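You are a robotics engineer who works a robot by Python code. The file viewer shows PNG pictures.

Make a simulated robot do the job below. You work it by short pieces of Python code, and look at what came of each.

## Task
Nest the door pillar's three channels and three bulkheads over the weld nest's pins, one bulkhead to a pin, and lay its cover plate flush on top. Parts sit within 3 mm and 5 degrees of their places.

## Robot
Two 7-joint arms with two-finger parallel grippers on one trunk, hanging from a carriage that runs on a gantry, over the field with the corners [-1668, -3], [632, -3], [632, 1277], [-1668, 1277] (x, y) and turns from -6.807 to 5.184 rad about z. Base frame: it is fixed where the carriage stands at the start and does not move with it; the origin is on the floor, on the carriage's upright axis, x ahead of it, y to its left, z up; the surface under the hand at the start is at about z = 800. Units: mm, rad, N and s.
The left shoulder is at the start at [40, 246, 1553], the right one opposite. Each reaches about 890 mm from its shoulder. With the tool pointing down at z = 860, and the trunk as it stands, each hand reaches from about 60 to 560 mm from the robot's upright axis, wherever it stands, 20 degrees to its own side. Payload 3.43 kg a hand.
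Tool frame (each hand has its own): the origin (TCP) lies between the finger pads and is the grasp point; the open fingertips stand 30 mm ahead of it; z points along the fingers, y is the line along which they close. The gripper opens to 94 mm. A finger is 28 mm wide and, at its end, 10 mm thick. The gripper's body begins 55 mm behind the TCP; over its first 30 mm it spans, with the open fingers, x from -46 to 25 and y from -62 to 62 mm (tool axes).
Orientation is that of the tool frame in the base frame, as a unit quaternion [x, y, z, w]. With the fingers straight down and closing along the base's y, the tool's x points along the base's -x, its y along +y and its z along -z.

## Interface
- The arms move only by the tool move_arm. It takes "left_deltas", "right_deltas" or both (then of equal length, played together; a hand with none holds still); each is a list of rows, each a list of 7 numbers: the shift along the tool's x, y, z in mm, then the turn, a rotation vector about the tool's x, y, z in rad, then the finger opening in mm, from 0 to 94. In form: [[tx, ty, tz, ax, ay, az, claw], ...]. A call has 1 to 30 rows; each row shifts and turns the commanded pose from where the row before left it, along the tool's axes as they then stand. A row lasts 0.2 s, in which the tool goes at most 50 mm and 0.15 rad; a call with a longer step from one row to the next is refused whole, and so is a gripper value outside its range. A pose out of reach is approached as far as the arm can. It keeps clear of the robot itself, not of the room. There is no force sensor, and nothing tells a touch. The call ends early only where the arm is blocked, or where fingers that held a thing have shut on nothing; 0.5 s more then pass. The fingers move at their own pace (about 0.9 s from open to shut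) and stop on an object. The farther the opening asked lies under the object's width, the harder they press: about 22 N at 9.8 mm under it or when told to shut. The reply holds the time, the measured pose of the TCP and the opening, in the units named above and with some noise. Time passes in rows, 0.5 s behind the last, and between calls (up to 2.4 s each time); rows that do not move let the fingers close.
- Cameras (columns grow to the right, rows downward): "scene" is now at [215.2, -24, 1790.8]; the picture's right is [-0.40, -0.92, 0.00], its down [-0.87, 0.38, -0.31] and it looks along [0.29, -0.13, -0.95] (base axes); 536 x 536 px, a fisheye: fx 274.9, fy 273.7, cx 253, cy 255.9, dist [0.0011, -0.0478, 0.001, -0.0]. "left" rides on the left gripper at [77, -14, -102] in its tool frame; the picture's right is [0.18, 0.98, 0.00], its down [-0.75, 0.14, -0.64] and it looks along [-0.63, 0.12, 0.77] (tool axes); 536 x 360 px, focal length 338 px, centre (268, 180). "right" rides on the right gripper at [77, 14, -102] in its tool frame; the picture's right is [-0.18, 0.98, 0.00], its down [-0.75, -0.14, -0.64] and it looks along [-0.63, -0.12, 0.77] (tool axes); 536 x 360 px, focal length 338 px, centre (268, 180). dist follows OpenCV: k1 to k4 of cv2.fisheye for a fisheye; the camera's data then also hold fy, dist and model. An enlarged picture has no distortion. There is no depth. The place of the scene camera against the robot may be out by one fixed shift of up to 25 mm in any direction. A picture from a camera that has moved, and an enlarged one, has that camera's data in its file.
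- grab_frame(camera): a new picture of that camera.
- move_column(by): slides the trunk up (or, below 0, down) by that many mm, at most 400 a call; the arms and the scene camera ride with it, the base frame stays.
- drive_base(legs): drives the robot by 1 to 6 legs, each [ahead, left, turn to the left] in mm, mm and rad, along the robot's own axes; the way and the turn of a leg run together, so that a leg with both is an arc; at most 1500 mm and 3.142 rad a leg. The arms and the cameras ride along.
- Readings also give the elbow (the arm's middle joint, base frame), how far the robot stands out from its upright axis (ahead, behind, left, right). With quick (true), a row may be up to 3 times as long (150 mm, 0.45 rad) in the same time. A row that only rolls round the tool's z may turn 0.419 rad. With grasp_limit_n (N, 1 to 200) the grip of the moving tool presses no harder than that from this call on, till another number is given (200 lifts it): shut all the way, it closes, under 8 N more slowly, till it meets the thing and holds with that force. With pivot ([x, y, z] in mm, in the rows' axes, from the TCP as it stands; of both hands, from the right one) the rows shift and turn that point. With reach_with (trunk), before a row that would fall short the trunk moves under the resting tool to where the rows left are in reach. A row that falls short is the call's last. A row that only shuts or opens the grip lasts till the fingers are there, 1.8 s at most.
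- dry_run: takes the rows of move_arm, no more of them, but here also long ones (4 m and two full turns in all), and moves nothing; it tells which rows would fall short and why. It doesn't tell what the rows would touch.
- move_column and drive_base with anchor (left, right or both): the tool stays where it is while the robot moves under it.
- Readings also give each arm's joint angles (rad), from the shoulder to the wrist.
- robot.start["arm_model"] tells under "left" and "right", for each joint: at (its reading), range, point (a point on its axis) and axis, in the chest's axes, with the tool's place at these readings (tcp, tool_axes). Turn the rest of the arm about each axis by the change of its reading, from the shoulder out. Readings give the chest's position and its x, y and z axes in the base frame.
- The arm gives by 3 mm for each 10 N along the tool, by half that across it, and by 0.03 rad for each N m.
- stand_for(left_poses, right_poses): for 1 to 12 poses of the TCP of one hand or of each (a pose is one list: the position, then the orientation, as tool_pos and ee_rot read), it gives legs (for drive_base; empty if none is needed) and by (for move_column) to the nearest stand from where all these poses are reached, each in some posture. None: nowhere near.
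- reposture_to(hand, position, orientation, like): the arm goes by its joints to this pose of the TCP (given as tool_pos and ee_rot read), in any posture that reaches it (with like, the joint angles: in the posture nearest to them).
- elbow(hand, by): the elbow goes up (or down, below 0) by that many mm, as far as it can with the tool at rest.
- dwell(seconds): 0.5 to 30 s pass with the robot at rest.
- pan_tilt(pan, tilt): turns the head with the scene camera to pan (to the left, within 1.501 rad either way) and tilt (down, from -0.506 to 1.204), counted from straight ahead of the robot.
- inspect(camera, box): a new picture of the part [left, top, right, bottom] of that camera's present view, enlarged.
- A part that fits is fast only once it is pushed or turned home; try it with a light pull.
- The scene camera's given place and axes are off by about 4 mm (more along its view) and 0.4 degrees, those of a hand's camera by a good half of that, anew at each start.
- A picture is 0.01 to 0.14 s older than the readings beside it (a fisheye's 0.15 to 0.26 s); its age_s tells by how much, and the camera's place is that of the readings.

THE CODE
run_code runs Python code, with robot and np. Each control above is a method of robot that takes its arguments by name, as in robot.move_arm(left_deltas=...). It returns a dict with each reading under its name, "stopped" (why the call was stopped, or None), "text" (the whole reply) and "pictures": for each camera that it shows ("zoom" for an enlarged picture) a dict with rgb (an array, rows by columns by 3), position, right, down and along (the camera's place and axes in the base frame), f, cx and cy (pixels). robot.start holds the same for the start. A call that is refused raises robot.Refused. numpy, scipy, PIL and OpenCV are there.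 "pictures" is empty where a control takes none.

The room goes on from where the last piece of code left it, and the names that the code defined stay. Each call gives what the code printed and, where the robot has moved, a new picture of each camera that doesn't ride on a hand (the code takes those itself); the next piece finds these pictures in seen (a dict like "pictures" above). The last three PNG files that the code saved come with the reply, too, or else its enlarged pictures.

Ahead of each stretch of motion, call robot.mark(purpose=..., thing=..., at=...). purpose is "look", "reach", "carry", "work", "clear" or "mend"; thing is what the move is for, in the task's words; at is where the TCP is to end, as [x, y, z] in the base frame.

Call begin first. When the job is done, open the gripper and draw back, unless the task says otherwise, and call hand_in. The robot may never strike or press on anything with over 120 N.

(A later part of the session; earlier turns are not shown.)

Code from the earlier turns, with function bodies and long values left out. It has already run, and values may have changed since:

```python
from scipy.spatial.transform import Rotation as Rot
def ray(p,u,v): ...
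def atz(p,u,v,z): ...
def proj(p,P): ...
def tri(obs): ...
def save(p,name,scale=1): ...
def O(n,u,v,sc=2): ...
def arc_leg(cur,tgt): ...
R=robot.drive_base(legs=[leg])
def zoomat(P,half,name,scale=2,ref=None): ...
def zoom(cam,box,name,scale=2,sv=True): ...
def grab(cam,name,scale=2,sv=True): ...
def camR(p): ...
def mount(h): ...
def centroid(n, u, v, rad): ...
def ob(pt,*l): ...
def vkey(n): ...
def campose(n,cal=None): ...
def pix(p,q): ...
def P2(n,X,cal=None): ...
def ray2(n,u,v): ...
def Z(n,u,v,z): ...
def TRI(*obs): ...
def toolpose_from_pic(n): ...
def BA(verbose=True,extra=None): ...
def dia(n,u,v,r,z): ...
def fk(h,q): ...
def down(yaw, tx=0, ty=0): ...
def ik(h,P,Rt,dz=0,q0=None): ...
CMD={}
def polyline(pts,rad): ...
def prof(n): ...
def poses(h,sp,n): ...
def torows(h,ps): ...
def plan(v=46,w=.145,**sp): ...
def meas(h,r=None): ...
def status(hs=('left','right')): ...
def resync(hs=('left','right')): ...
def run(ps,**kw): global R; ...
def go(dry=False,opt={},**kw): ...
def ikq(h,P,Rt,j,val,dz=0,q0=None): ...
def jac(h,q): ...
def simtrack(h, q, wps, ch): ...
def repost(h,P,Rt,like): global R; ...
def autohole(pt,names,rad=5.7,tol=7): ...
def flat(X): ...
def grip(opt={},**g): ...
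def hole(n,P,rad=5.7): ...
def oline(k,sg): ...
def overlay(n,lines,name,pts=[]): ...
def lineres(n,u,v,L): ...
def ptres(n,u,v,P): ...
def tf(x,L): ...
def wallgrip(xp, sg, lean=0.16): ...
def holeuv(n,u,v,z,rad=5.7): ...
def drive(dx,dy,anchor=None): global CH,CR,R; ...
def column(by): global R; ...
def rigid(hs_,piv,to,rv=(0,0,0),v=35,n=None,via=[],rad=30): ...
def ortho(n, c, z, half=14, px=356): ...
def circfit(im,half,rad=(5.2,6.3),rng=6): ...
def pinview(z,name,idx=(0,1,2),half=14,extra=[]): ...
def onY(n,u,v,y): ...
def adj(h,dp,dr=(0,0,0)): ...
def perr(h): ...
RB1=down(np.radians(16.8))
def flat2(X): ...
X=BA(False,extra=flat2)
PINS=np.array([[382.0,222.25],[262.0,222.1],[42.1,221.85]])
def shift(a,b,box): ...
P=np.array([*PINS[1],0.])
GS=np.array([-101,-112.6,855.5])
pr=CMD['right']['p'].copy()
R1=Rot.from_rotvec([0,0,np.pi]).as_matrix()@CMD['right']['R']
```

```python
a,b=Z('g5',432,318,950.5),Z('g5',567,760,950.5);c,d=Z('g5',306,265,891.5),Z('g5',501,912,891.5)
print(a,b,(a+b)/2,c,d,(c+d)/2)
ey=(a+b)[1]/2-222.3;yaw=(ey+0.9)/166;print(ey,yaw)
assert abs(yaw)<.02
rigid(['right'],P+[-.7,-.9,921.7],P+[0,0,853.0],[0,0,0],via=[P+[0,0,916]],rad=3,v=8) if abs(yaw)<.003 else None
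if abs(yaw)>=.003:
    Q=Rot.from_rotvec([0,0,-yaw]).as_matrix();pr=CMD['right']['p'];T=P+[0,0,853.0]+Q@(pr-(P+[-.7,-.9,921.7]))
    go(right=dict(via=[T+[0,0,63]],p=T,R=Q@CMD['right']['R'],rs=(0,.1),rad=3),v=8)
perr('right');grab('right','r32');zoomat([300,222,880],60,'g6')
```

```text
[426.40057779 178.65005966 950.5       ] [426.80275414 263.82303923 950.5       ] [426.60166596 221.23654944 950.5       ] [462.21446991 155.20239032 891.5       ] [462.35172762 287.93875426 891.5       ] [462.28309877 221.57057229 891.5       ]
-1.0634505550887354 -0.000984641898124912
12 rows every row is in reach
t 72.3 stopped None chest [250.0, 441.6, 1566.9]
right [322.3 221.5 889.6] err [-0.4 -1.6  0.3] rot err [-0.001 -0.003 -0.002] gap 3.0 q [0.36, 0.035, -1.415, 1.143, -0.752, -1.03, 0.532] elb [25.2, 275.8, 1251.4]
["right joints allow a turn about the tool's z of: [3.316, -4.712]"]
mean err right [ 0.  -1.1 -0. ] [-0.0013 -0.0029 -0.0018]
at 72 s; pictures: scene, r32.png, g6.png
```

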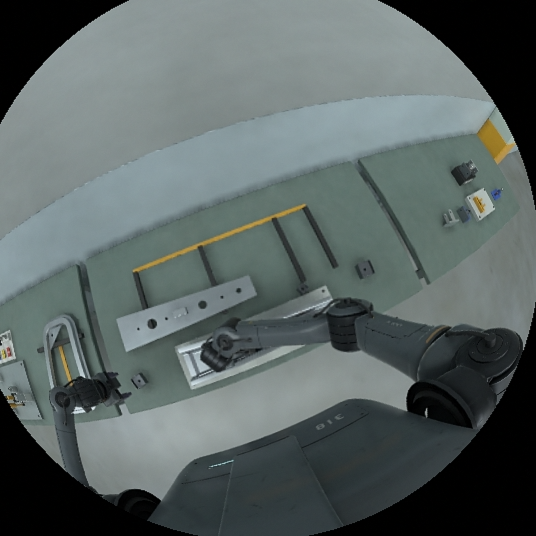

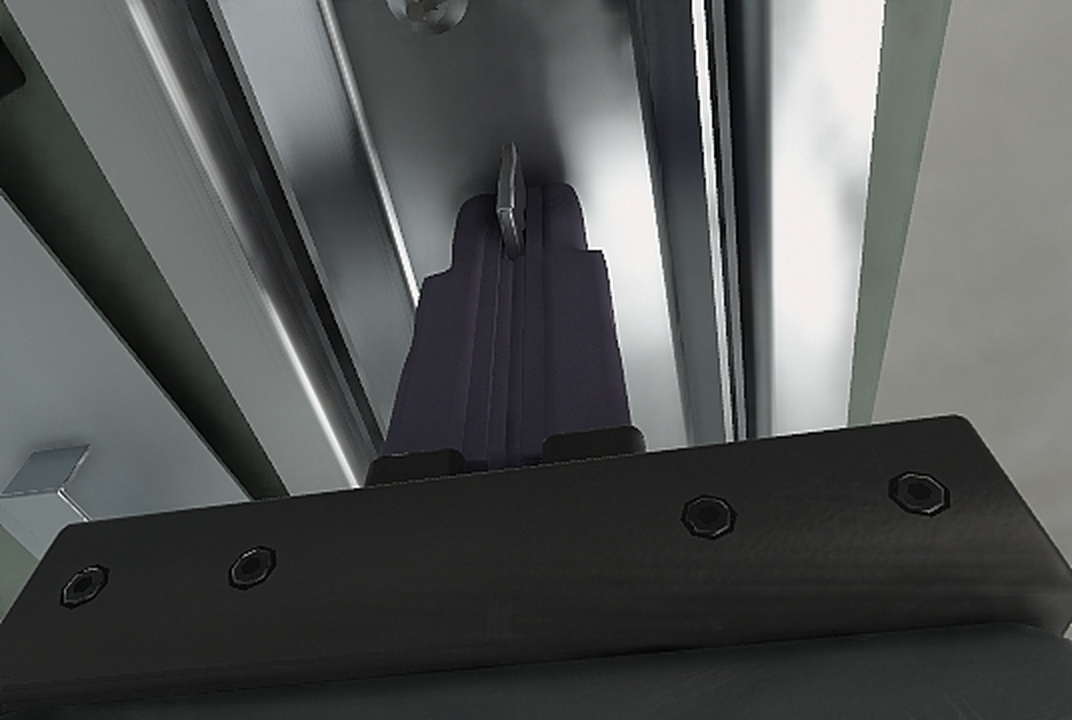

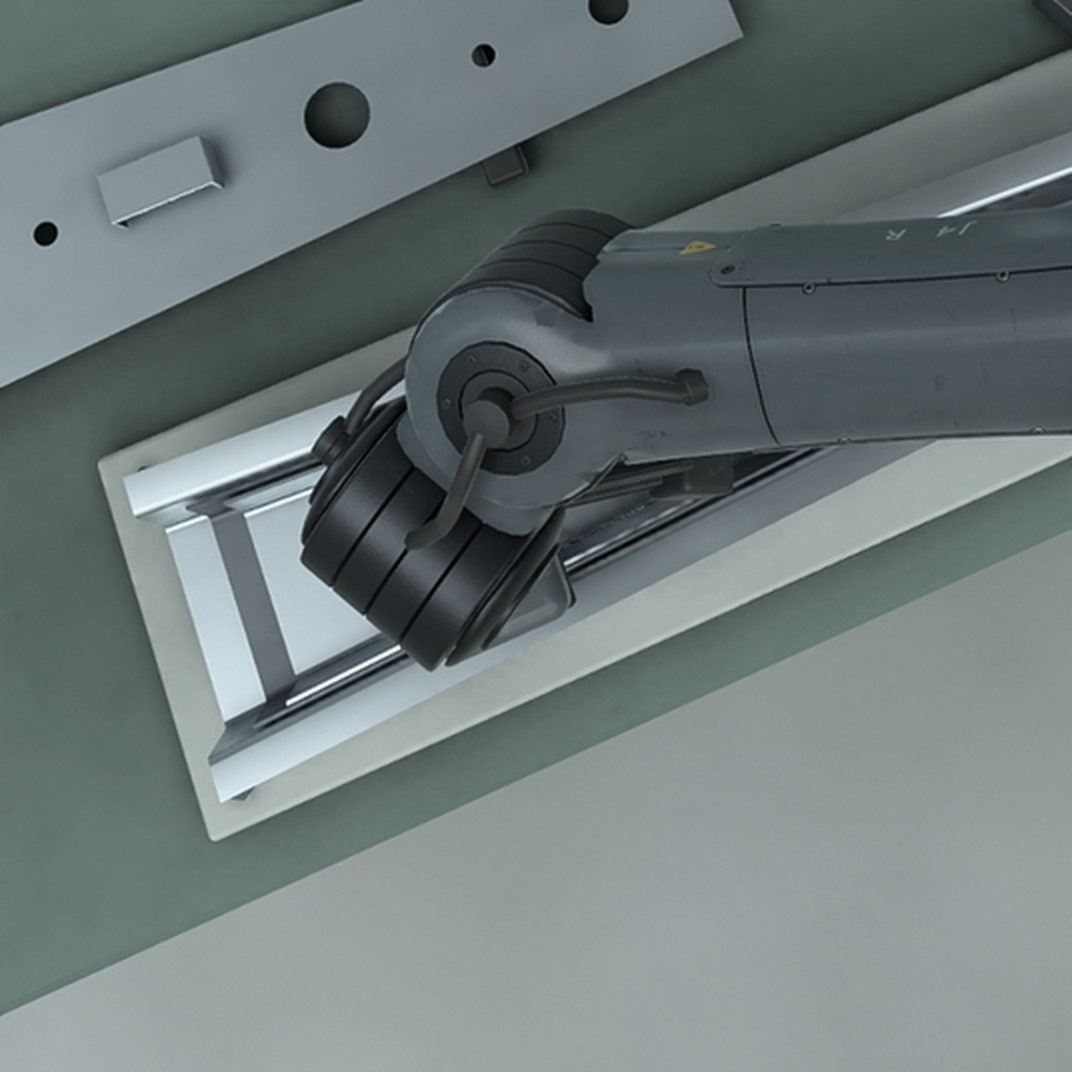

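```python
dz=13;CH=np.array([250.2,441.7,1553.7])
B3=np.array([-280.5,147.1,840.]);B2=np.array([*np.mean([X['B2'+c] for c in 'abcd'],0)[:2],840]);print(B2)
e=[X['B2'+b]-X['B2'+a] for a,b in('ab','dc','ad','bc')];print([np.degrees(np.arctan2(v[1],v[0])).round(1) for v in e],[np.linalg.norm(v).round(1) for v in e])
r=np.radians
for y3 in(86,176):
  print(y3)
  q=simtrack('right',R['right_joint angles'],[([322,222,955],down(r(180)),dz),(B3+[0,0,60],down(r(y3)),dz),(B3,down(r(y3)),dz),(B3+[30,0,125],down(r(y3)),dz),([50,190,965],down(r((y3+90)/2)),dz),([382,222,960],down(r(90)),dz),([382,222,893],down(r(90)),dz),([382,222,955],down(r(90)),dz),(B2+[0,0,60],down(r(114.5)),dz),(B2,down(r(114.5)),dz),([42,222,960],down(r(90)),dz),([42,222,892],down(r(90)),dz)],CH)
for y in(-90,90):
  print(y)
  simtrack('left',[-0.48,0.84,-0.002,1.805,-1.122,-0.754,0.143],[([672,219,840],RB1,dz),([660,219,965],RB1,dz),([460,220,965],down(r((y+17)/2)),dz),([262,222,960],down(r(y)),dz),([262,222,893],down(r(y)),dz),([262,222,955],down(r(y)),dz),([422,32,900],down(r(y)),dz),([422,32,854],down(r(y)),dz),([415,40,960],down(r(y)),dz),([202,222,955],down(r(y)),dz),([202,222,925],down(r(y)),dz)],CH)
```

```text
[-18.72499035 115.37138822 840.        ]
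[np.float64(114.8), np.float64(114.5), np.float64(24.2), np.float64(25.0)] [np.float64(30.8), np.float64(31.2), np.float64(31.3), np.float64(31.4)]
86
   right [322 222 955] 13 [ 0.28  0.06 -1.2   1.36 -1.06 -1.25  0.67] minq2 0.04 err 0.0 [  15.  294. 1243.]
   right [-280.  147.  900.] 13 [-0.01  0.92 -0.49  1.1  -0.84 -0.38  1.21] minq2 0.12 err 0.0 [-255.  368. 1349.]
   right [-280.  147.  840.] 13 [ 0.13  0.76 -0.59  0.75 -0.74 -0.3   1.01] minq2 0.76 err 0.0 [-214.  334. 1314.]
   right [-250.  147.  965.] 13 [-0.14  1.05 -0.4   1.44 -0.96 -0.44  1.46] minq2 0.77 err 0.0 [-283.  389. 1386.]
   right [ 50 190 965] 13 [-0.07  0.62 -0.64  1.8  -1.11 -1.08  1.87] minq2 0.62 err 0.0 [-176.  391. 1279.]
   right [382 222 960] 13 [ 0.21 -0.09 -1.14  1.25 -0.78 -1.35  1.92] minq2 -0.09 err 0.0 [  64.  317. 1241.]
   right [382 222 893] 13 [ 0.29 -0.13 -1.31  0.97 -0.59 -1.11  1.86] minq2 -0.13 err 0.0 [  81.  295. 1251.]
   right [382 222 955] 13 [ 0.22 -0.09 -1.16  1.23 -0.76 -1.33  1.92] minq2 -0.13 err 0.0 [  64.  314. 1242.]
   right [-19. 115. 900.] 13 [ 0.31  0.73 -1.06  1.42 -0.85 -0.69  1.32] minq2 -0.05 err 0.0 [-200.  298. 1314.]
   right [-19. 115. 840.] 13 [ 0.32  0.62 -1.12  1.16 -0.68 -0.6   1.17] minq2 0.62 err 0.0 [-166.  290. 1293.]
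   right [ 42 222 960] 13 [ 0.03  0.78 -0.92  1.86 -0.95 -0.99  1.95] minq2 0.63 err 0.0 [-215.  368. 1309.]
   right [ 42 222 892] 13 [ 0.06  0.72 -1.04  1.63 -0.65 -0.9   1.71] minq2 0.72 err 0.0 [-197.  363. 1295.]
176
   right [322 222 955] 13 [ 0.28  0.06 -1.2   1.36 -1.06 -1.25  0.67] minq2 0.04 err 0.0 [  15.  294. 1243.]
   right [-280.  147.  900.] 13 [ 0.3   1.07 -1.14  1.15 -0.68 -0.16 -0.05] minq2 0.12 err 0.0 [-277.  325. 1390.]
   right [-280.  147.  840.] 13 [ 0.34  0.86 -1.19  0.8  -0.61 -0.07 -0.17] minq2 0.86 err 0.0 [-232.  302. 1341.]
   right [-250.  147.  965.] 13 [ 0.28  1.23 -1.09  1.48 -0.76 -0.26  0.12] minq2 0.88 err 0.0 [-304.  339. 1437.]
   right [ 50 190 965] 13 [ 0.2   0.76 -1.04  1.81 -1.05 -0.93  1.34] minq2 0.76 err 0.0 [-208.  325. 1311.]
   right [382 222 960] 13 [ 0.22 -0.09 -1.15  1.24 -0.81 -1.34  1.96] minq2 -0.09 err 0.0 [  64.  313. 1243.]
   right [382 222 893] 13 [ 0.3  -0.14 -1.33  0.97 -0.61 -1.1   1.89] minq2 -0.14 err 0.0 [  82.  292. 1253.]
   right [382 222 955] 13 [ 0.23 -0.09 -1.17  1.22 -0.79 -1.32  1.96] minq2 -0.13 err 0.0 [  65.  311. 1243.]
   right [-19. 115. 900.] 13 [ 0.33  0.74 -1.09  1.42 -0.84 -0.68  1.35] minq2 -0.05 err 0.0 [-202.  293. 1317.]
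   right [-19. 115. 840.] 13 [ 0.34  0.62 -1.16  1.16 -0.68 -0.59  1.19] minq2 0.62 err 0.0 [-167.  286. 1295.]
   right [ 42 222 960] 13 [ 0.06  0.79 -0.96  1.86 -0.95 -0.98  1.98] minq2 0.63 err 0.0 [-218.  361. 1312.]
   right [ 42 222 892] 13 [ 0.08  0.72 -1.08  1.63 -0.65 -0.89  1.73] minq2 0.72 err 0.0 [-199.  357. 1297.]
-90
   left [672 219 840] 13 [-0.25  0.65 -0.3   1.24 -0.65 -0.64 -0.36] minq2 0.65 err 0.0 [ 693.  450. 1292.]
   left [660 219 965] 13 [-0.45  0.78 -0.07  1.74 -1.03 -0.78  0.05] minq2 0.65 err 0.0 [ 734.  487. 1336.]
   left [460 220 965] 13 [-0.17  0.62 -0.59  1.85 -1.04 -1.11 -0.48] minq2 0.62 err 0.0 [ 680.  433. 1281.]
   left [262 222 960] 13 [ 0.18  0.25 -1.07  1.57 -1.13 -1.27 -0.98] minq2 0.25 err 0.0 [ 555.  333. 1239.]
   left [262 222 893] 13 [ 0.29  0.25 -1.32  1.37 -0.76 -1.07 -1.14] minq2 0.25 err 0.0 [ 554.  304. 1247.]
   left [262 222 955] 13 [ 0.19  0.25 -1.1   1.56 -1.09 -1.25 -0.99] minq2 0.25 err 0.0 [ 557.  330. 1240.]
   left [422  32 900] 13 [ 0.5   0.38 -1.04  1.07 -0.93 -0.77 -1.45] minq2 0.27 err 0.0 [ 599.  239. 1288.]
   left [422  32 854] 13 [ 0.51  0.29 -1.1   0.84 -0.77 -0.67 -1.58] minq2 0.29 err 0.0 [ 569.  232. 1283.]
   left [415  40 960] 13 [ 0.48  0.43 -0.95  1.31 -1.18 -0.88 -1.23] minq2 0.30 err 0.0 [ 619.  245. 1293.]
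   left [202 222 955] 13 [ 0.26  0.1  -1.19  1.41 -1.08 -1.25 -0.92] minq2 0.10 err 0.0 [ 505.  306. 1241.]
   left [202 222 925] 13 [ 0.32  0.11 -1.31  1.32 -0.92 -1.15 -0.99] minq2 0.10 err 0.0 [ 505.  293. 1246.]
90
   left [672 219 840] 13 [-0.25  0.65 -0.3   1.24 -0.65 -0.64 -0.36] minq2 0.65 err 0.0 [ 693.  450. 1292.]
   left [660 219 965] 13 [-0.45  0.78 -0.07  1.74 -1.03 -0.78  0.05] minq2 0.65 err 0.0 [ 734.  487. 1336.]
   left [460 220 965] 13 [-0.4   0.38 -0.26  1.87 -0.87 -1.27  0.59] minq2 0.38 err 0.0 [ 612.  505. 1262.]
   left [262 222 960] 13 [-0.13  0.21 -0.89  1.68 -0.2  -1.43  1.1 ] minq2 0.21 err 0.0 [ 545.  432. 1231.]
   left [262 222 893] 13 [-0.06  0.19 -0.96  1.43 -0.16 -1.24  1.1 ] minq2 0.19 err 0.0 [ 534.  411. 1228.]
   left [262 222 955] 13 [-0.13  0.21 -0.9   1.67 -0.2  -1.42  1.1 ] minq2 0.19 err 0.0 [ 544.  430. 1231.]
   left [422  32 900] 13 [ 0.12  0.13 -0.34  1.18 -0.49 -1.21  0.77] minq2 0.13 err 0.0 [ 533.  337. 1235.]
   left [422  32 854] 13 [ 0.2   0.12 -0.43  0.95 -0.39 -1.05  0.73] minq2 0.12 err 0.0 [ 527.  312. 1241.]
   left [415  40 960] 13 [ 0.03  0.08 -0.22  1.43 -0.6  -1.41  0.79] minq2 0.08 err 0.0 [ 519.  366. 1229.]
   left [202 222 955] 13 [-0.03  0.1  -1.02  1.53 -0.22 -1.43  1.22] minq2 0.08 err 0.0 [ 506.  399. 1227.]
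   left [202 222 925] 13 [-0.    0.09 -1.04  1.42 -0.2  -1.34  1.22] minq2 0.09 err 0.0 [ 501.  391. 1227.]
at 72 s; pictures: none, as the robot has not moved
```

```python
pr=CMD['right']['p'].copy()
robot.mark(purpose='clear',thing='short channel',at=(pr+[0,0,66]).tolist())
grip(right=18);perr('right');grab('right','r33',sv=False)
adj('right',[-.3,-.5,-.6],[-.0015,-.002,-.001]);adj('left',[.8,-1.8,-.4],[-.002,-.002,-.0015]);pr=CMD['right']['p'].copy()
B1=np.array([672.05,219.25,840.]);RB1=down(r(17.1));RB3=down(r(86.0))
robot.mark(purpose='reach',thing='largest bulkhead',at=B3.tolist())
go(right=dict(via=[pr+[0,0,68],[-120,168,955]],p=B3+[0,0,52],R=RB3,g=78,gs=(.14,1),rad=[30,80],rs=(.1,.95)),left=dict(p=B1+[0,0,52],R=RB1))
grab('right','r34');grab('left','l34');zoomat([212,222,870],90,'h0');perr('right');perr('left')
```

```text
t 73.1 stopped None chest [250.3, 441.6, 1566.9]
right [322.6 221.5 889.7] err [-0.1 -1.6  0.4] rot err [-0.001 -0.003 -0.002] gap 17.8 q [0.36, 0.037, -1.415, 1.143, -0.752, -1.03, 0.532] elb [25.2, 275.8, 1251.4]
["right joints allow a turn about the tool's z of: [3.316, -4.712]"]
mean err right [ 0.4 -1.1  0. ] [-0.0012 -0.0031 -0.0017]
18 rows; dry: every row is in reach
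t 77.2 stopped None chest [250.2, 441.6, 1566.7]
right [-279.3  147.2  892.7] err [1.2 0.1 0.7] rot err [ 0.0028 -0.0001  0.0019] gap 77.9 q [-0.024, 0.873, -0.428, 1.066, -0.848, -0.414, 1.145] elb [-245.3, 371.9, 1339.6]
left [671.1 219.4 890.9] err [-0.9  0.2 -1.1] rot err [-0.0023  0.0017  0.0026] gap 65.4 q [-0.349, 0.723, -0.211, 1.461, -0.78, -0.707, -0.197] elb [715.8, 470.0, 1314.6]
["left joints allow a turn about the tool's z of: [3.316, -3.84]", "right joints allow a turn about the tool's z of: [6.109, -5.061]"]
mean err right [1.1 0.6 1. ] [0.0028 0.0002 0.0021]
mean err left [-0.9 -0.  -1.2] [-0.0024 -0.      0.0026]
at 77 s; pictures: scene, r34.png, l34.png, h0.png
```

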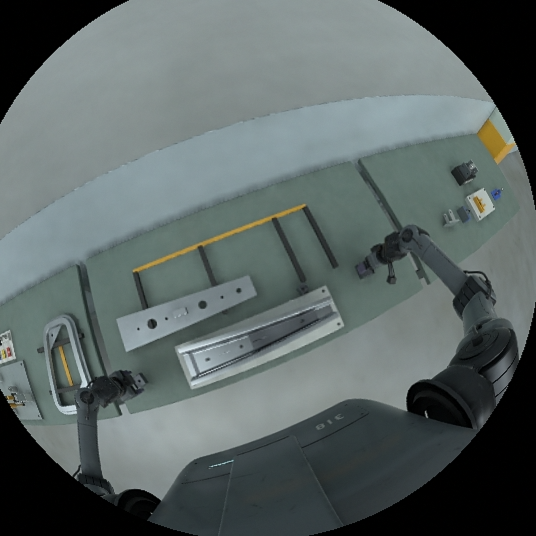

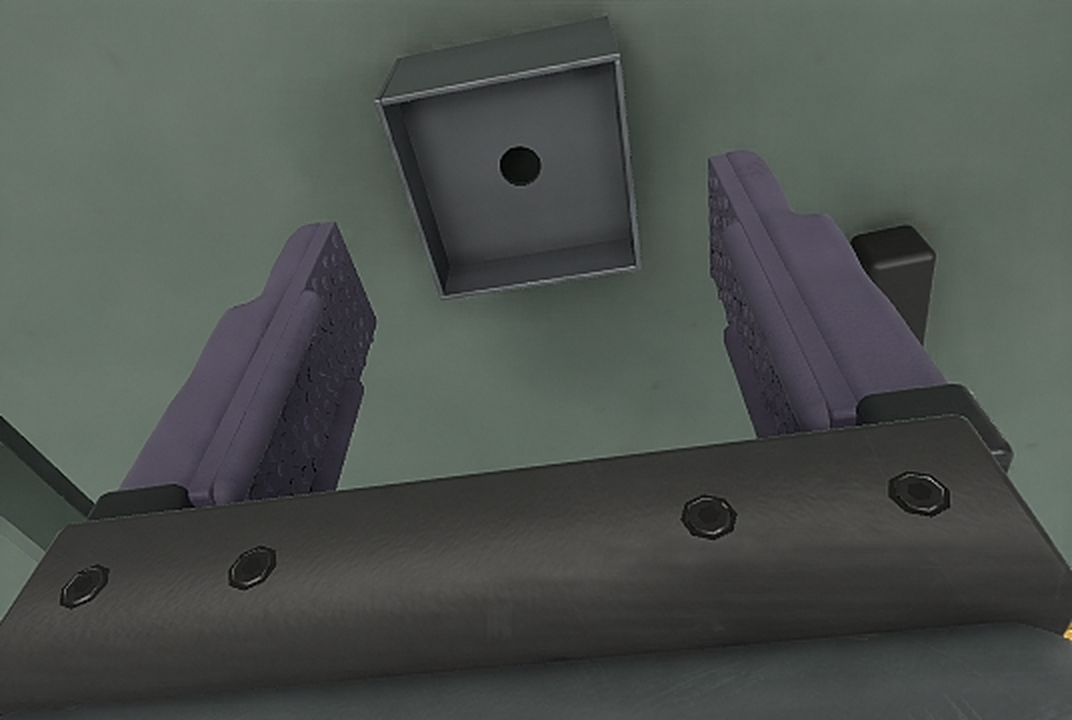

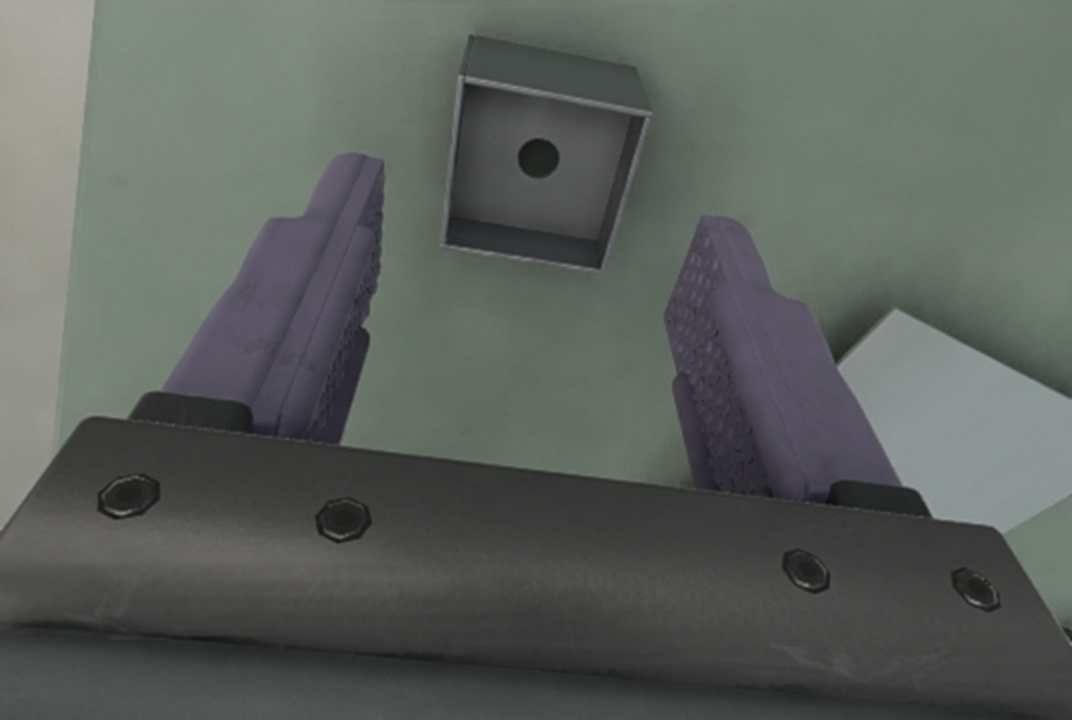

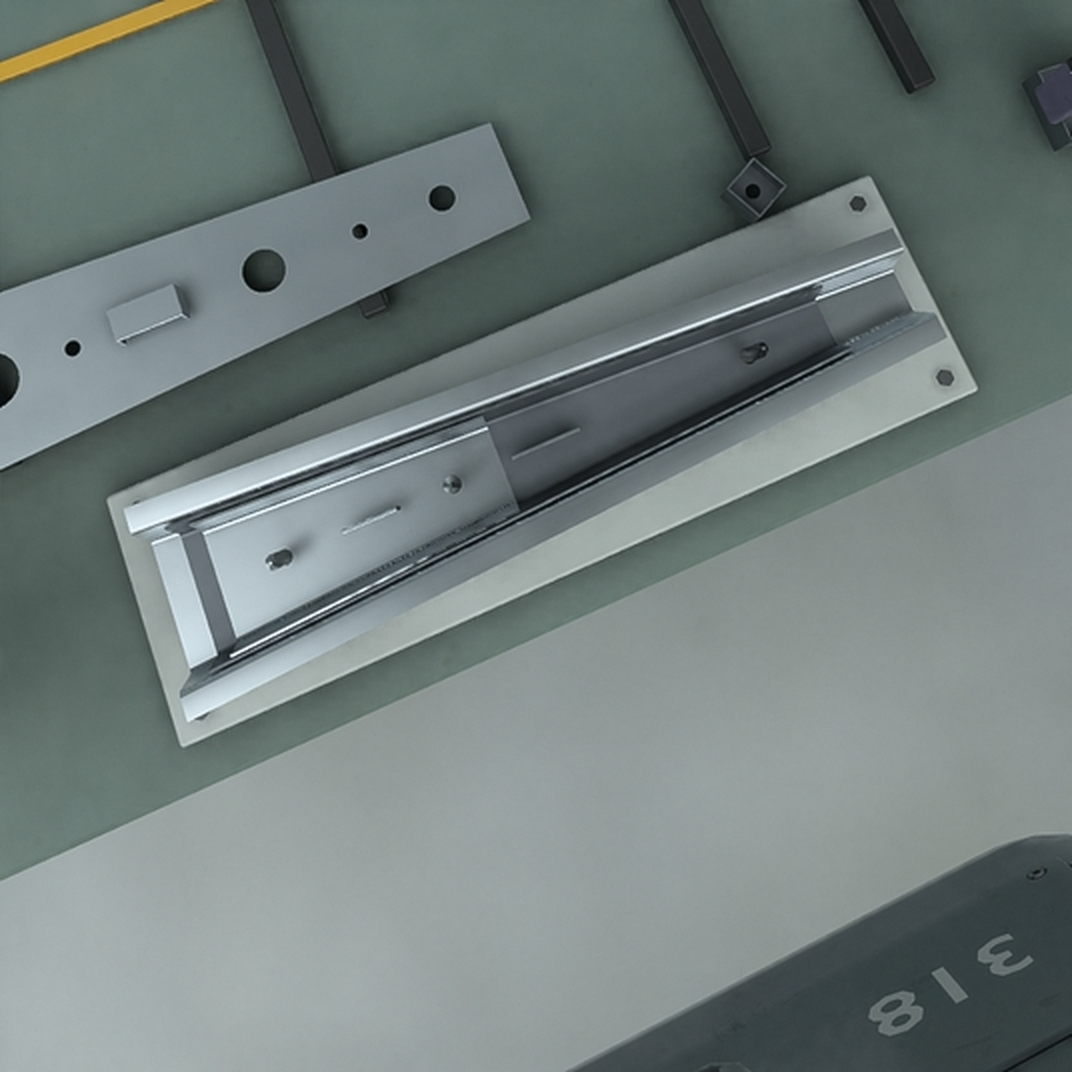

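```python
grab('right','r34',sv=False);grab('left','l34',sv=False)
def quad(n,uv,z):
    c=np.array([Z(n,u,v,z) for u,v in uv]);e=np.roll(c,-1,0)-c
    print(n,'centre',c.mean(0).round(2),'sides',np.linalg.norm(e,axis=1).round(1),'angles',(np.degrees(np.arctan2(e[:,1],e[:,0]))%90).round(1));return c
print(TRI(('r34',375,101),('b5',969,844)),TRI(('r34',622,53),('b5',757,917)),TRI(('r34',640,268),('b5',657,699)),TRI(('r34',441,299),('b5',867,628)),TRI(('r34',520,165),('b5',789,786)))
c3=quad('r34',[(375,101),(622,53),(640,268),(441,299)],833.3);print(holeuv('r34',520,165,817.3))
c1=quad('l34',[(459,75),(652,112),(603,271),(441,246)],833);print(holeuv('l34',538,157,817.3))
print('bottoms',Z('r34',399,58,800),Z('r34',607,16,800),Z('l34',471,35,800),Z('l34',638,67,800))
zoomat([321,223,870],38,'h1');zoomat([41,223,870],25,'h2')
im=ortho('h1',[327,222],854,110,1100);save(im[250:850],'h3')
```

```text
[-310.678171    176.41621413  826.44841192] [-251.16145702  173.39945816  832.02143607] [-255.44573112  116.43727944  832.50534197] [-312.40494453  120.26117415  832.26194469] [-282.4854691   146.50599498  814.68305018]
r34 centre [-282.38  147.08  833.3 ] sides [58.3 57.5 57.4 57.4] angles [86.3 85.4 86.2 86.2]
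(array([-282.59,  147.04,  817.3 ]), array([519.85, 165.66,   0.96]))
l34 centre [672.34 218.56 833.  ] sides [45.3 44.6 44.6 44.9] angles [17.2 16.7 17.6 17.6]
(array([672.15, 218.58, 817.3 ]), array([537.98, 157.69,   0.95]))
bottoms [-308.798044    177.73980046  800.        ] [-251.82801054  174.05050268  800.        ] [687.10681903 246.3724263  800.        ] [700.85180417 203.05014261 800.        ]
at 77 s; pictures: h1.png, h2.png, h3.png
```

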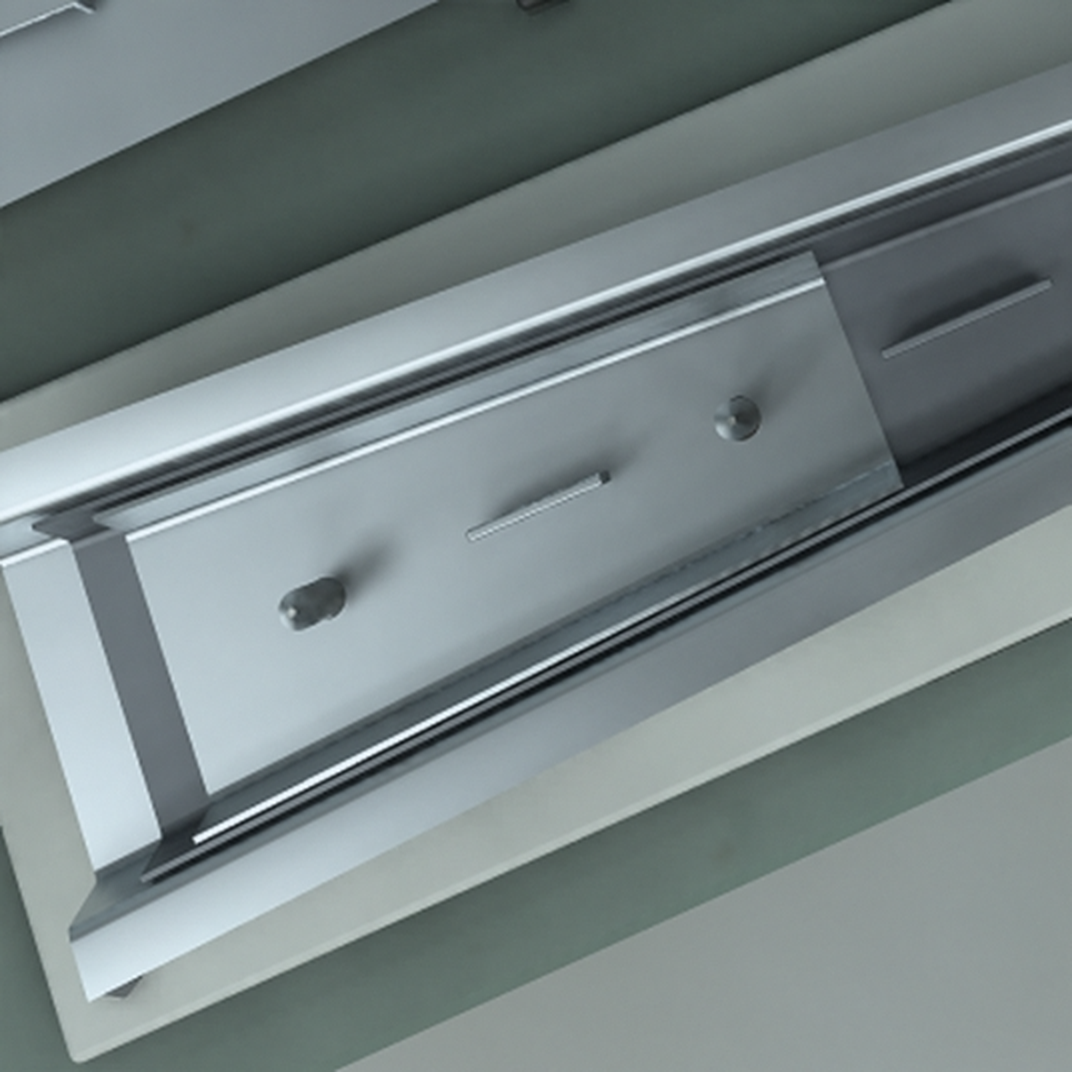

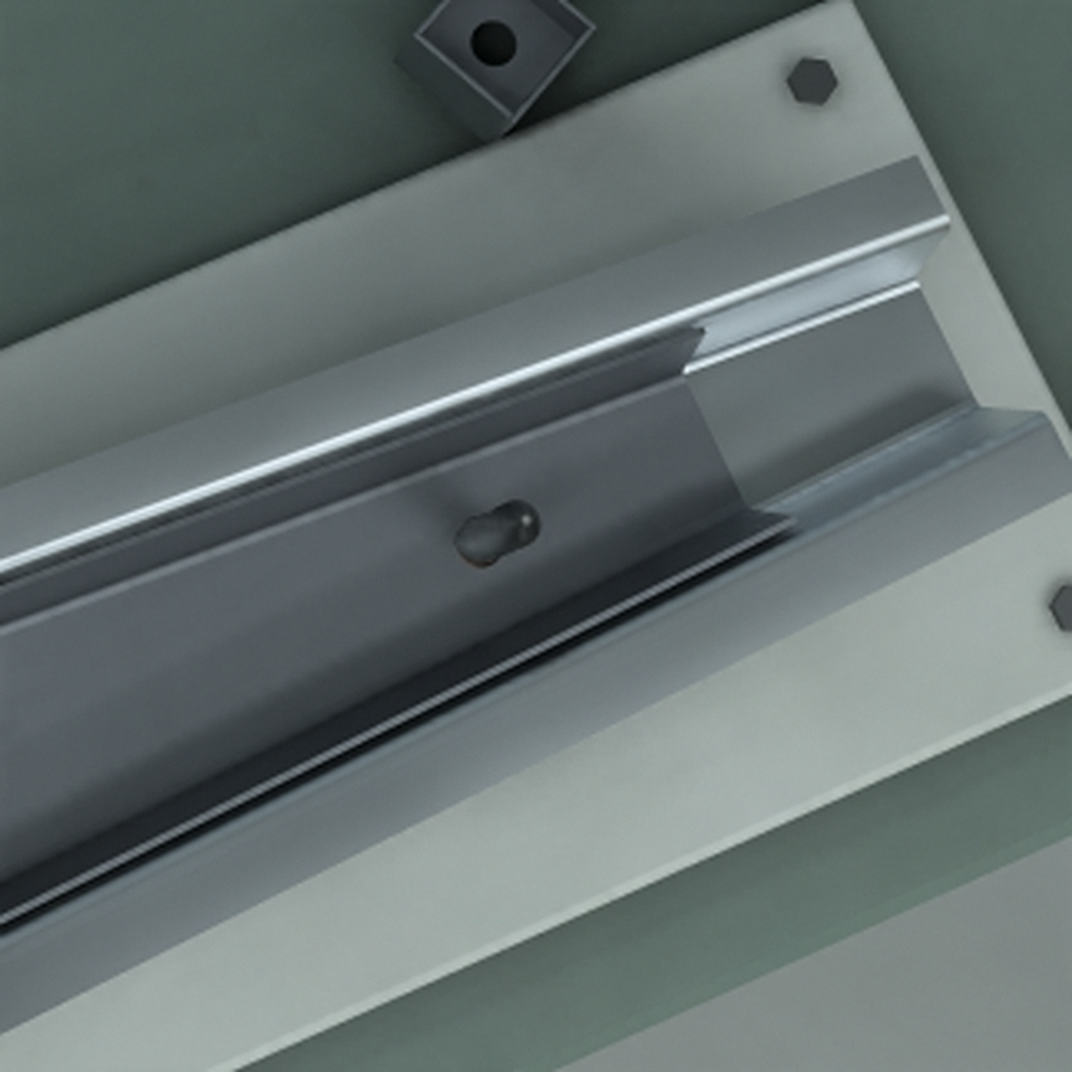

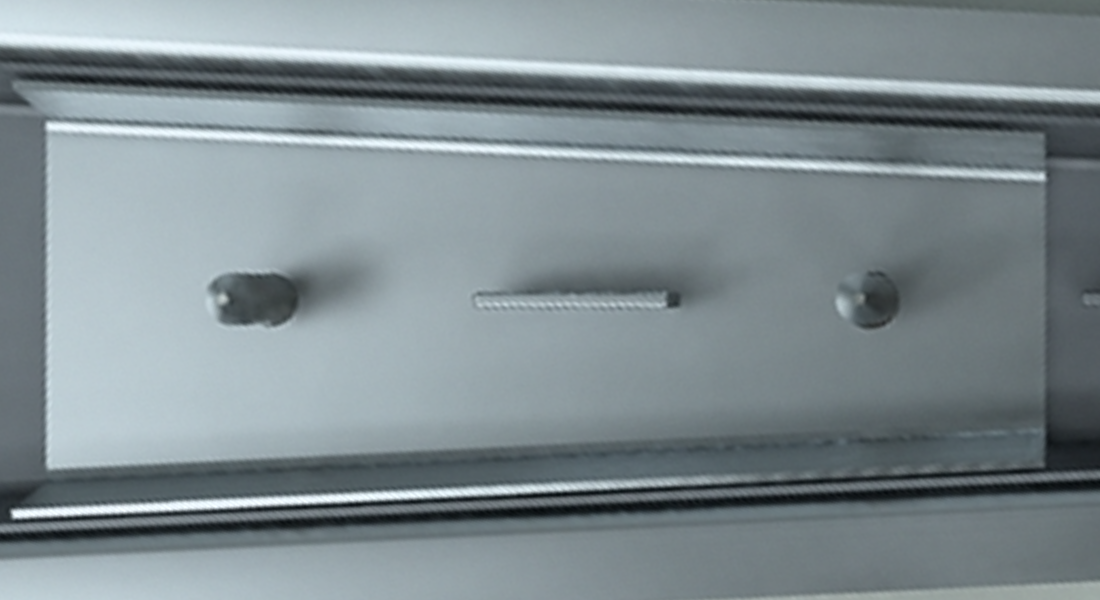

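```python
adj('right',[.8,.4,.7],[.002,0,.0015]);adj('left',[-.7,0,-.9],[-.0015,0,.002])
B3=np.array([-282.2,147.0,840.]);B1=np.array([672.2,218.8,840.]);RB1=down(r(17.2))
robot.mark(purpose='reach',thing='largest and medium bulkheads',at=B3.tolist())
go(right=dict(p=B3,R=RB3,g=74,rs=(0,.4)),left=dict(p=B1,R=RB1,g=62,rs=(0,.4)),v=16)
grip(right=0,left=0);perr('right');perr('left')
grab('right','r35');grab('left','l35')
```

```text
4 rows; dry: every row is in reach
t 78.4 stopped None chest [250.2, 441.6, 1566.7]
right [-281.5  145.6  839.2] err [ 0.7 -1.4 -0.8] rot err [-0.0056  0.003   0.0048] gap 73.8 q [0.119, 0.733, -0.513, 0.735, -0.735, -0.335, 0.948] elb [-207.8, 335.0, 1307.6]
left [671.6 219.1 840.2] err [-0.6  0.3  0.2] rot err [-0.0023  0.0017  0.0008] gap 62.5 q [-0.25, 0.653, -0.309, 1.243, -0.648, -0.635, -0.34] elb [694.6, 448.5, 1291.9]
["left joints allow a turn about the tool's z of: [3.84, -3.84]", "right joints allow a turn about the tool's z of: [5.76, -5.236]"]
t 80.3 stopped None chest [250.2, 441.6, 1566.7]
right [-281.5  145.9  839.3] err [ 0.7 -1.1 -0.7] rot err [-0.0056  0.003  -0.0037] gap 57.7 q [0.117, 0.733, -0.51, 0.737, -0.735, -0.337, 0.953] elb [-211.4, 334.5, 1308.6]
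left [672.8 219.3 840. ] err [0.6 0.5 0. ] rot err [ 0.0046 -0.0034  0.0008] gap 45.6 q [-0.248, 0.653, -0.309, 1.243, -0.653, -0.642, -0.337] elb [694.6, 448.5, 1291.9]
["left joints allow a turn about the tool's z of: [3.84, -3.84]", "right joints allow a turn about the tool's z of: [5.76, -5.236]"]
mean err right [ 1.  -0.8 -0.9] [-0.0051  0.0029 -0.0028]
mean err left [-0.   0.2  0.3] [ 0.0048 -0.0029  0.0006]
at 80 s; pictures: scene, r35.png, l35.png
```

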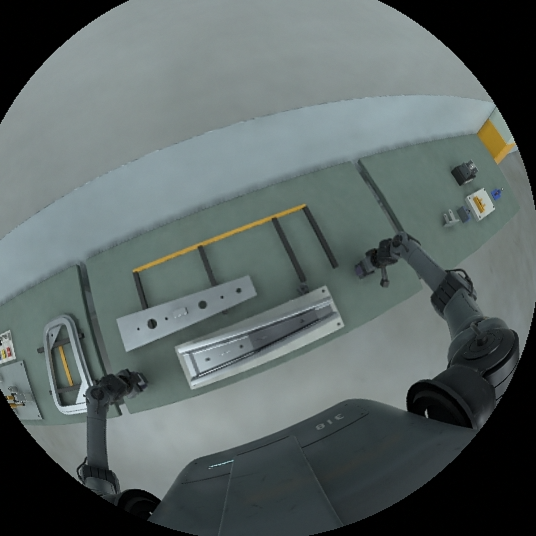

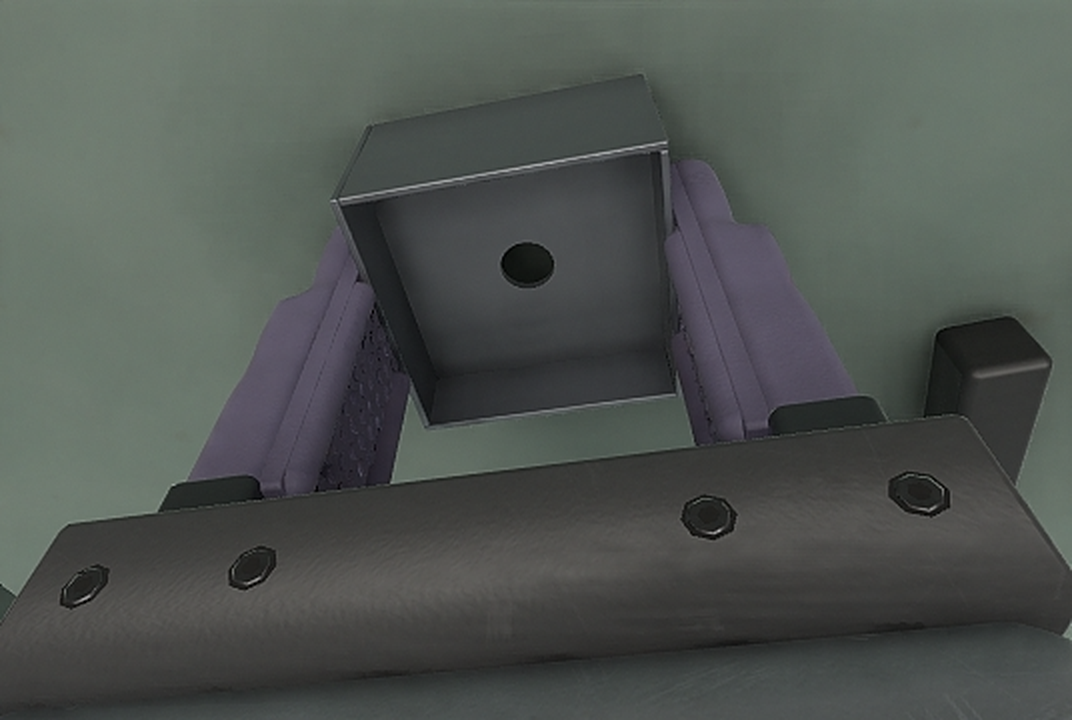

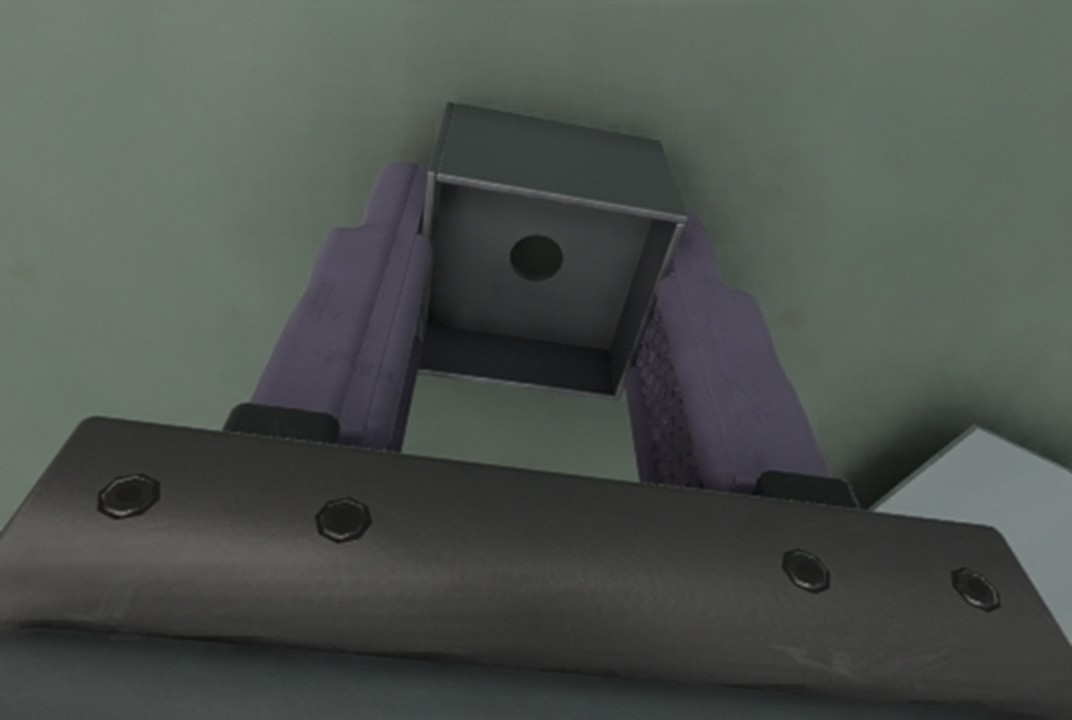

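```python
def intool(n,Pw):
    Rt,T=toolpose_from_pic(n);return (np.array(Pw)-T)@Rt
c=quad('r35',[(331,202),(670,140),(678,394),(426,430)],832.8);print(intool('r35',c.mean(0)),intool('r35',Z('r35',527,265,817)))
c=quad('l35',[(431,172),(689,217),(619,399),(414,371)],832.8);print(intool('l35',c.mean(0)),intool('l35',Z('l35',536,258,817)))
adj('right',[.5,-.4,-.4],[-.002,.001,-.001])
pr=CMD['right']['p'].copy()
robot.mark(purpose='carry',thing='largest bulkhead',at=[382,222,893])
go(right=dict(via=[pr+[5,0,126]],p=[382,221.6,957],R=down(r(90)),rad=70))
grab('right','r36');zoomat([382,222,900],40,'h4');perr('right')
```

```text
r35 centre [-281.13  146.39  832.8 ] sides [58.1 57.  56.7 57.5] angles [86.4 84.5 86.8 86. ]
[-0.15730439 -0.28131028  6.00453557] [-0.077891   -0.15978078 21.80409155]
l35 centre [671.96 218.44 832.8 ] sides [45.7 45.1 44.8 45.3] angles [17.3 16.5 17.6 17.6]
[0.28557291 0.49000354 7.74352325] [ 0.07796706  0.10816224 23.54452344]
20 rows; dry: every row is in reach
t 84.8 stopped None chest [250.2, 441.6, 1567.0]
right [382.1 219.8 956.7] err [ 0.1 -1.8 -0.3] rot err [ 0.0014  0.0014 -0.0071] gap 57.7 q [0.19, -0.087, -1.131, 1.244, -0.693, -1.358, 1.834] elb [66.1, 324.0, 1240.9]
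["right joints allow a turn about the tool's z of: [2.443, -6.283]"]
mean err right [ 0.2 -1.3 -0.3] [ 0.0024  0.0014 -0.0072]
at 85 s; pictures: scene, r36.png, h4.png
```

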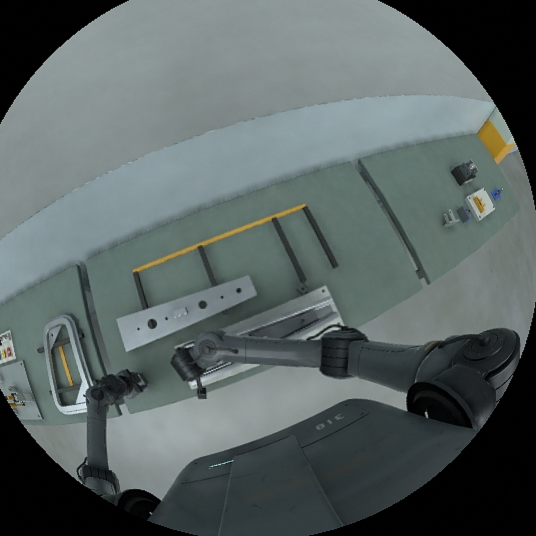

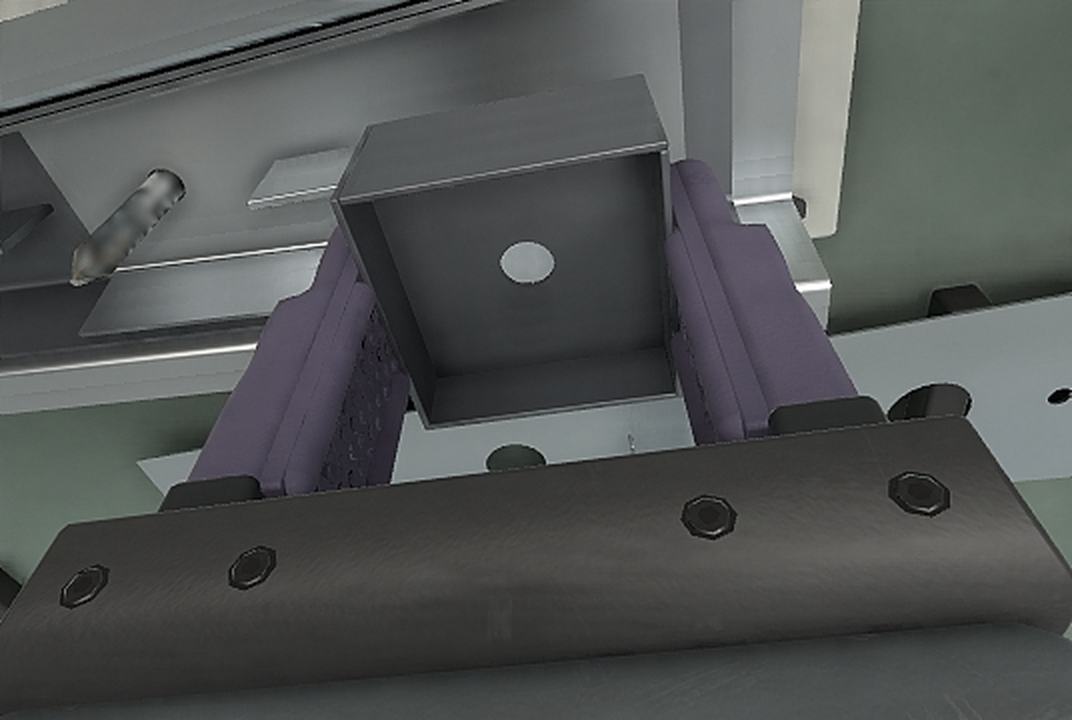

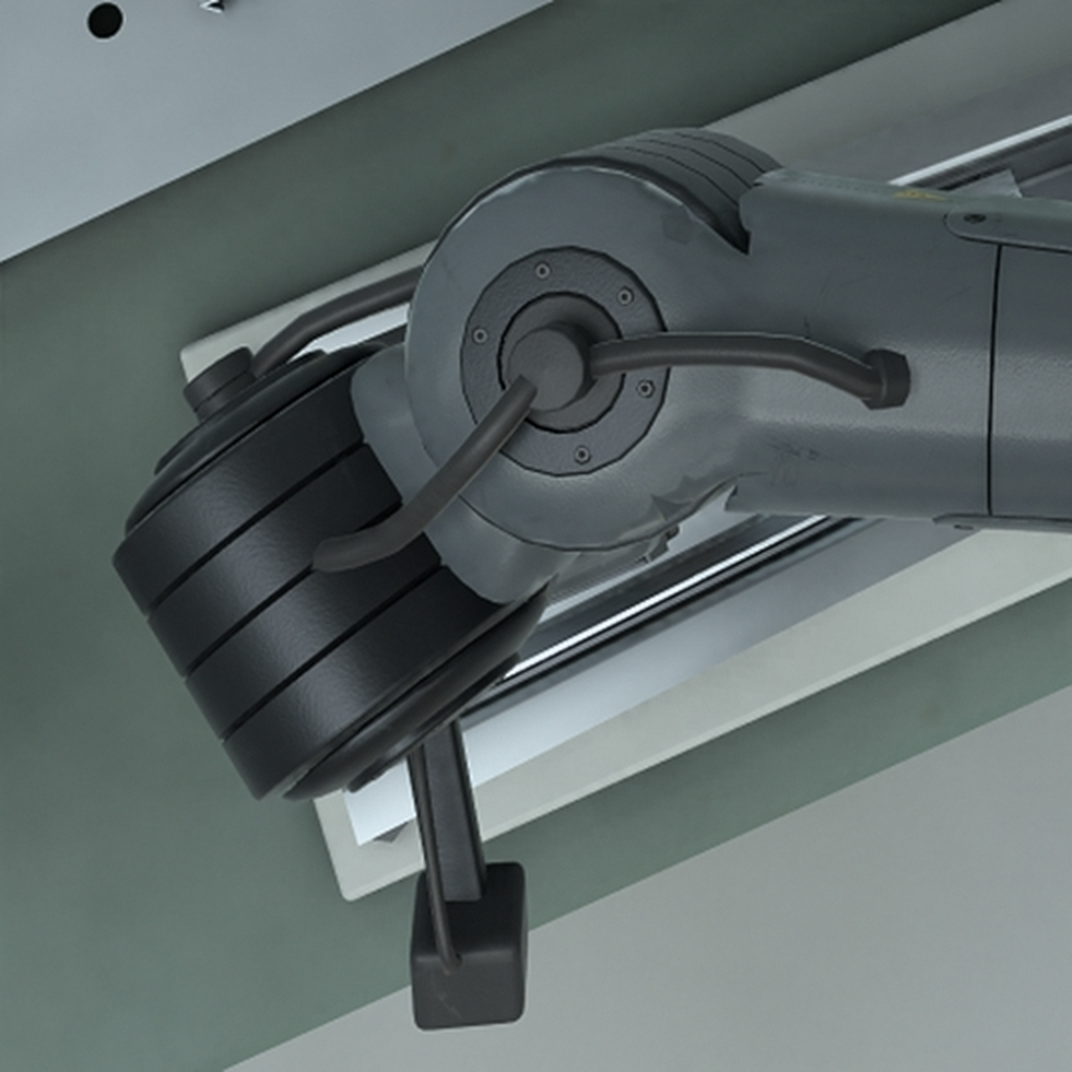

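```python
grab('right','r36',sv=False);Rt,T=toolpose_from_pic('r36');print(T);perr('right')
print('tip2',Z('r36',76,283,910),'base2',Z('r36',164,187,854),'flange corner',Z('r36',827,330,891.5),'short end',Z('r36',679,5,854),Z('r36',685,150,854),'fin',Z('r36',250,205,882))
print('hole',Z('r36',527,265,T[2]-21.8))
def circ(c,z,rad): return [[c[0]+rad*np.cos(a),c[1]+rad*np.sin(a),z] for a in np.linspace(0,2*np.pi,30)]
H=np.array([*PINS[1],850.2])
overlay('r36',[oline('F',-1)+H,oline('T',-1)+H,oline('F',1)+H,circ(PINS[1],854,5.7),circ(PINS[0],T[2]-21.8,5.7)],'o1',[[*PINS[1],910]])
```

```text
[382.30540704 220.75536026 956.75907854]
mean err right [ 0.2 -1.3 -0.3] [ 0.0024  0.0014 -0.0072]
tip2 [262.42586636 222.3483918  910.        ] base2 [261.7663126  222.70629155 854.        ] flange corner [462.9164776  154.10229151 891.5       ] short end [428.52677336 245.14907051 854.        ] [428.12512001 203.50856849 854.        ] fin [301.61976463 223.02347954 882.        ]
hole [382.11564613 220.75572523 934.95907854]
at 85 s; pictures: o1.png
```

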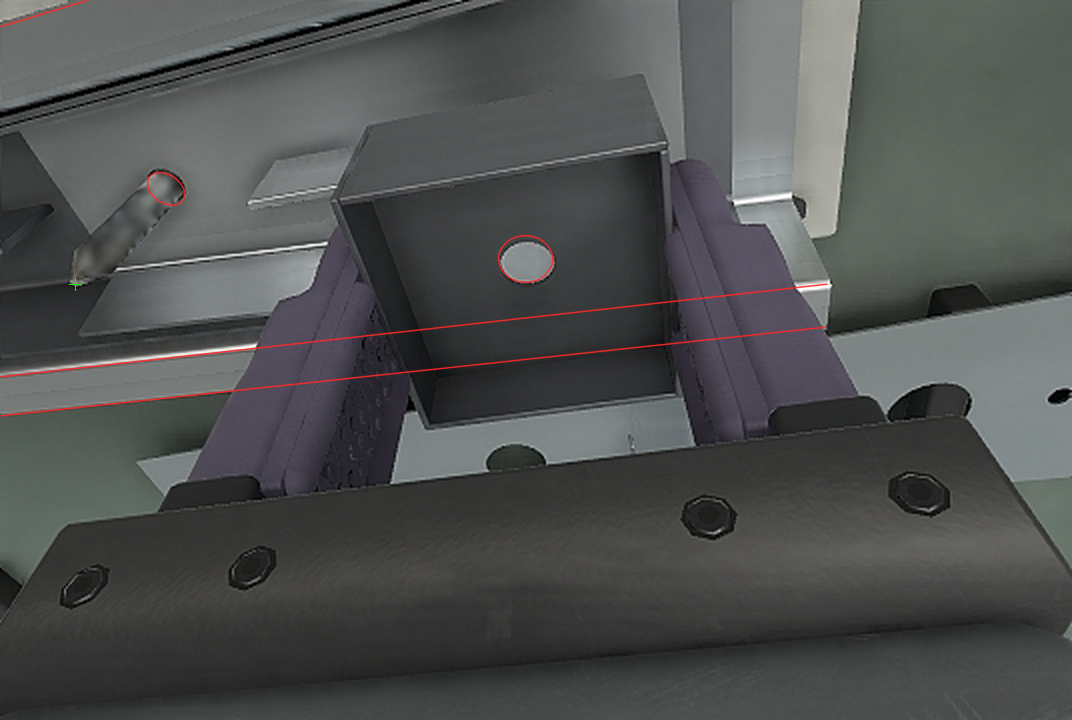

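```python
adj('right',[0,-1.0,-.3],[.001,.001,-.006])
go(right=dict(via=[[382.3,221.9,945]],p=[382.3,221.9,892.3],R=down(r(90)),rs=(0,.2),rad=5),v=9)
grab('right','r37');perr('right')
```

```text
10 rows; dry: every row is in reach
t 87.1 stopped None chest [250.3, 441.6, 1566.8]
right [382.1 221.6 895.1] err [-0.2 -0.3  2.8] rot err [-0.0014  0.0042  0.0014] gap 57.7 q [0.276, -0.133, -1.288, 0.979, -0.552, -1.127, 1.806] elb [79.8, 301.5, 1250.8]
["right joints allow a turn about the tool's z of: [1.571, -2.967]"]
mean err right [-0.  -0.9  2.1] [-0.0007  0.0035  0.0009]
at 87 s; pictures: scene, r37.png
```

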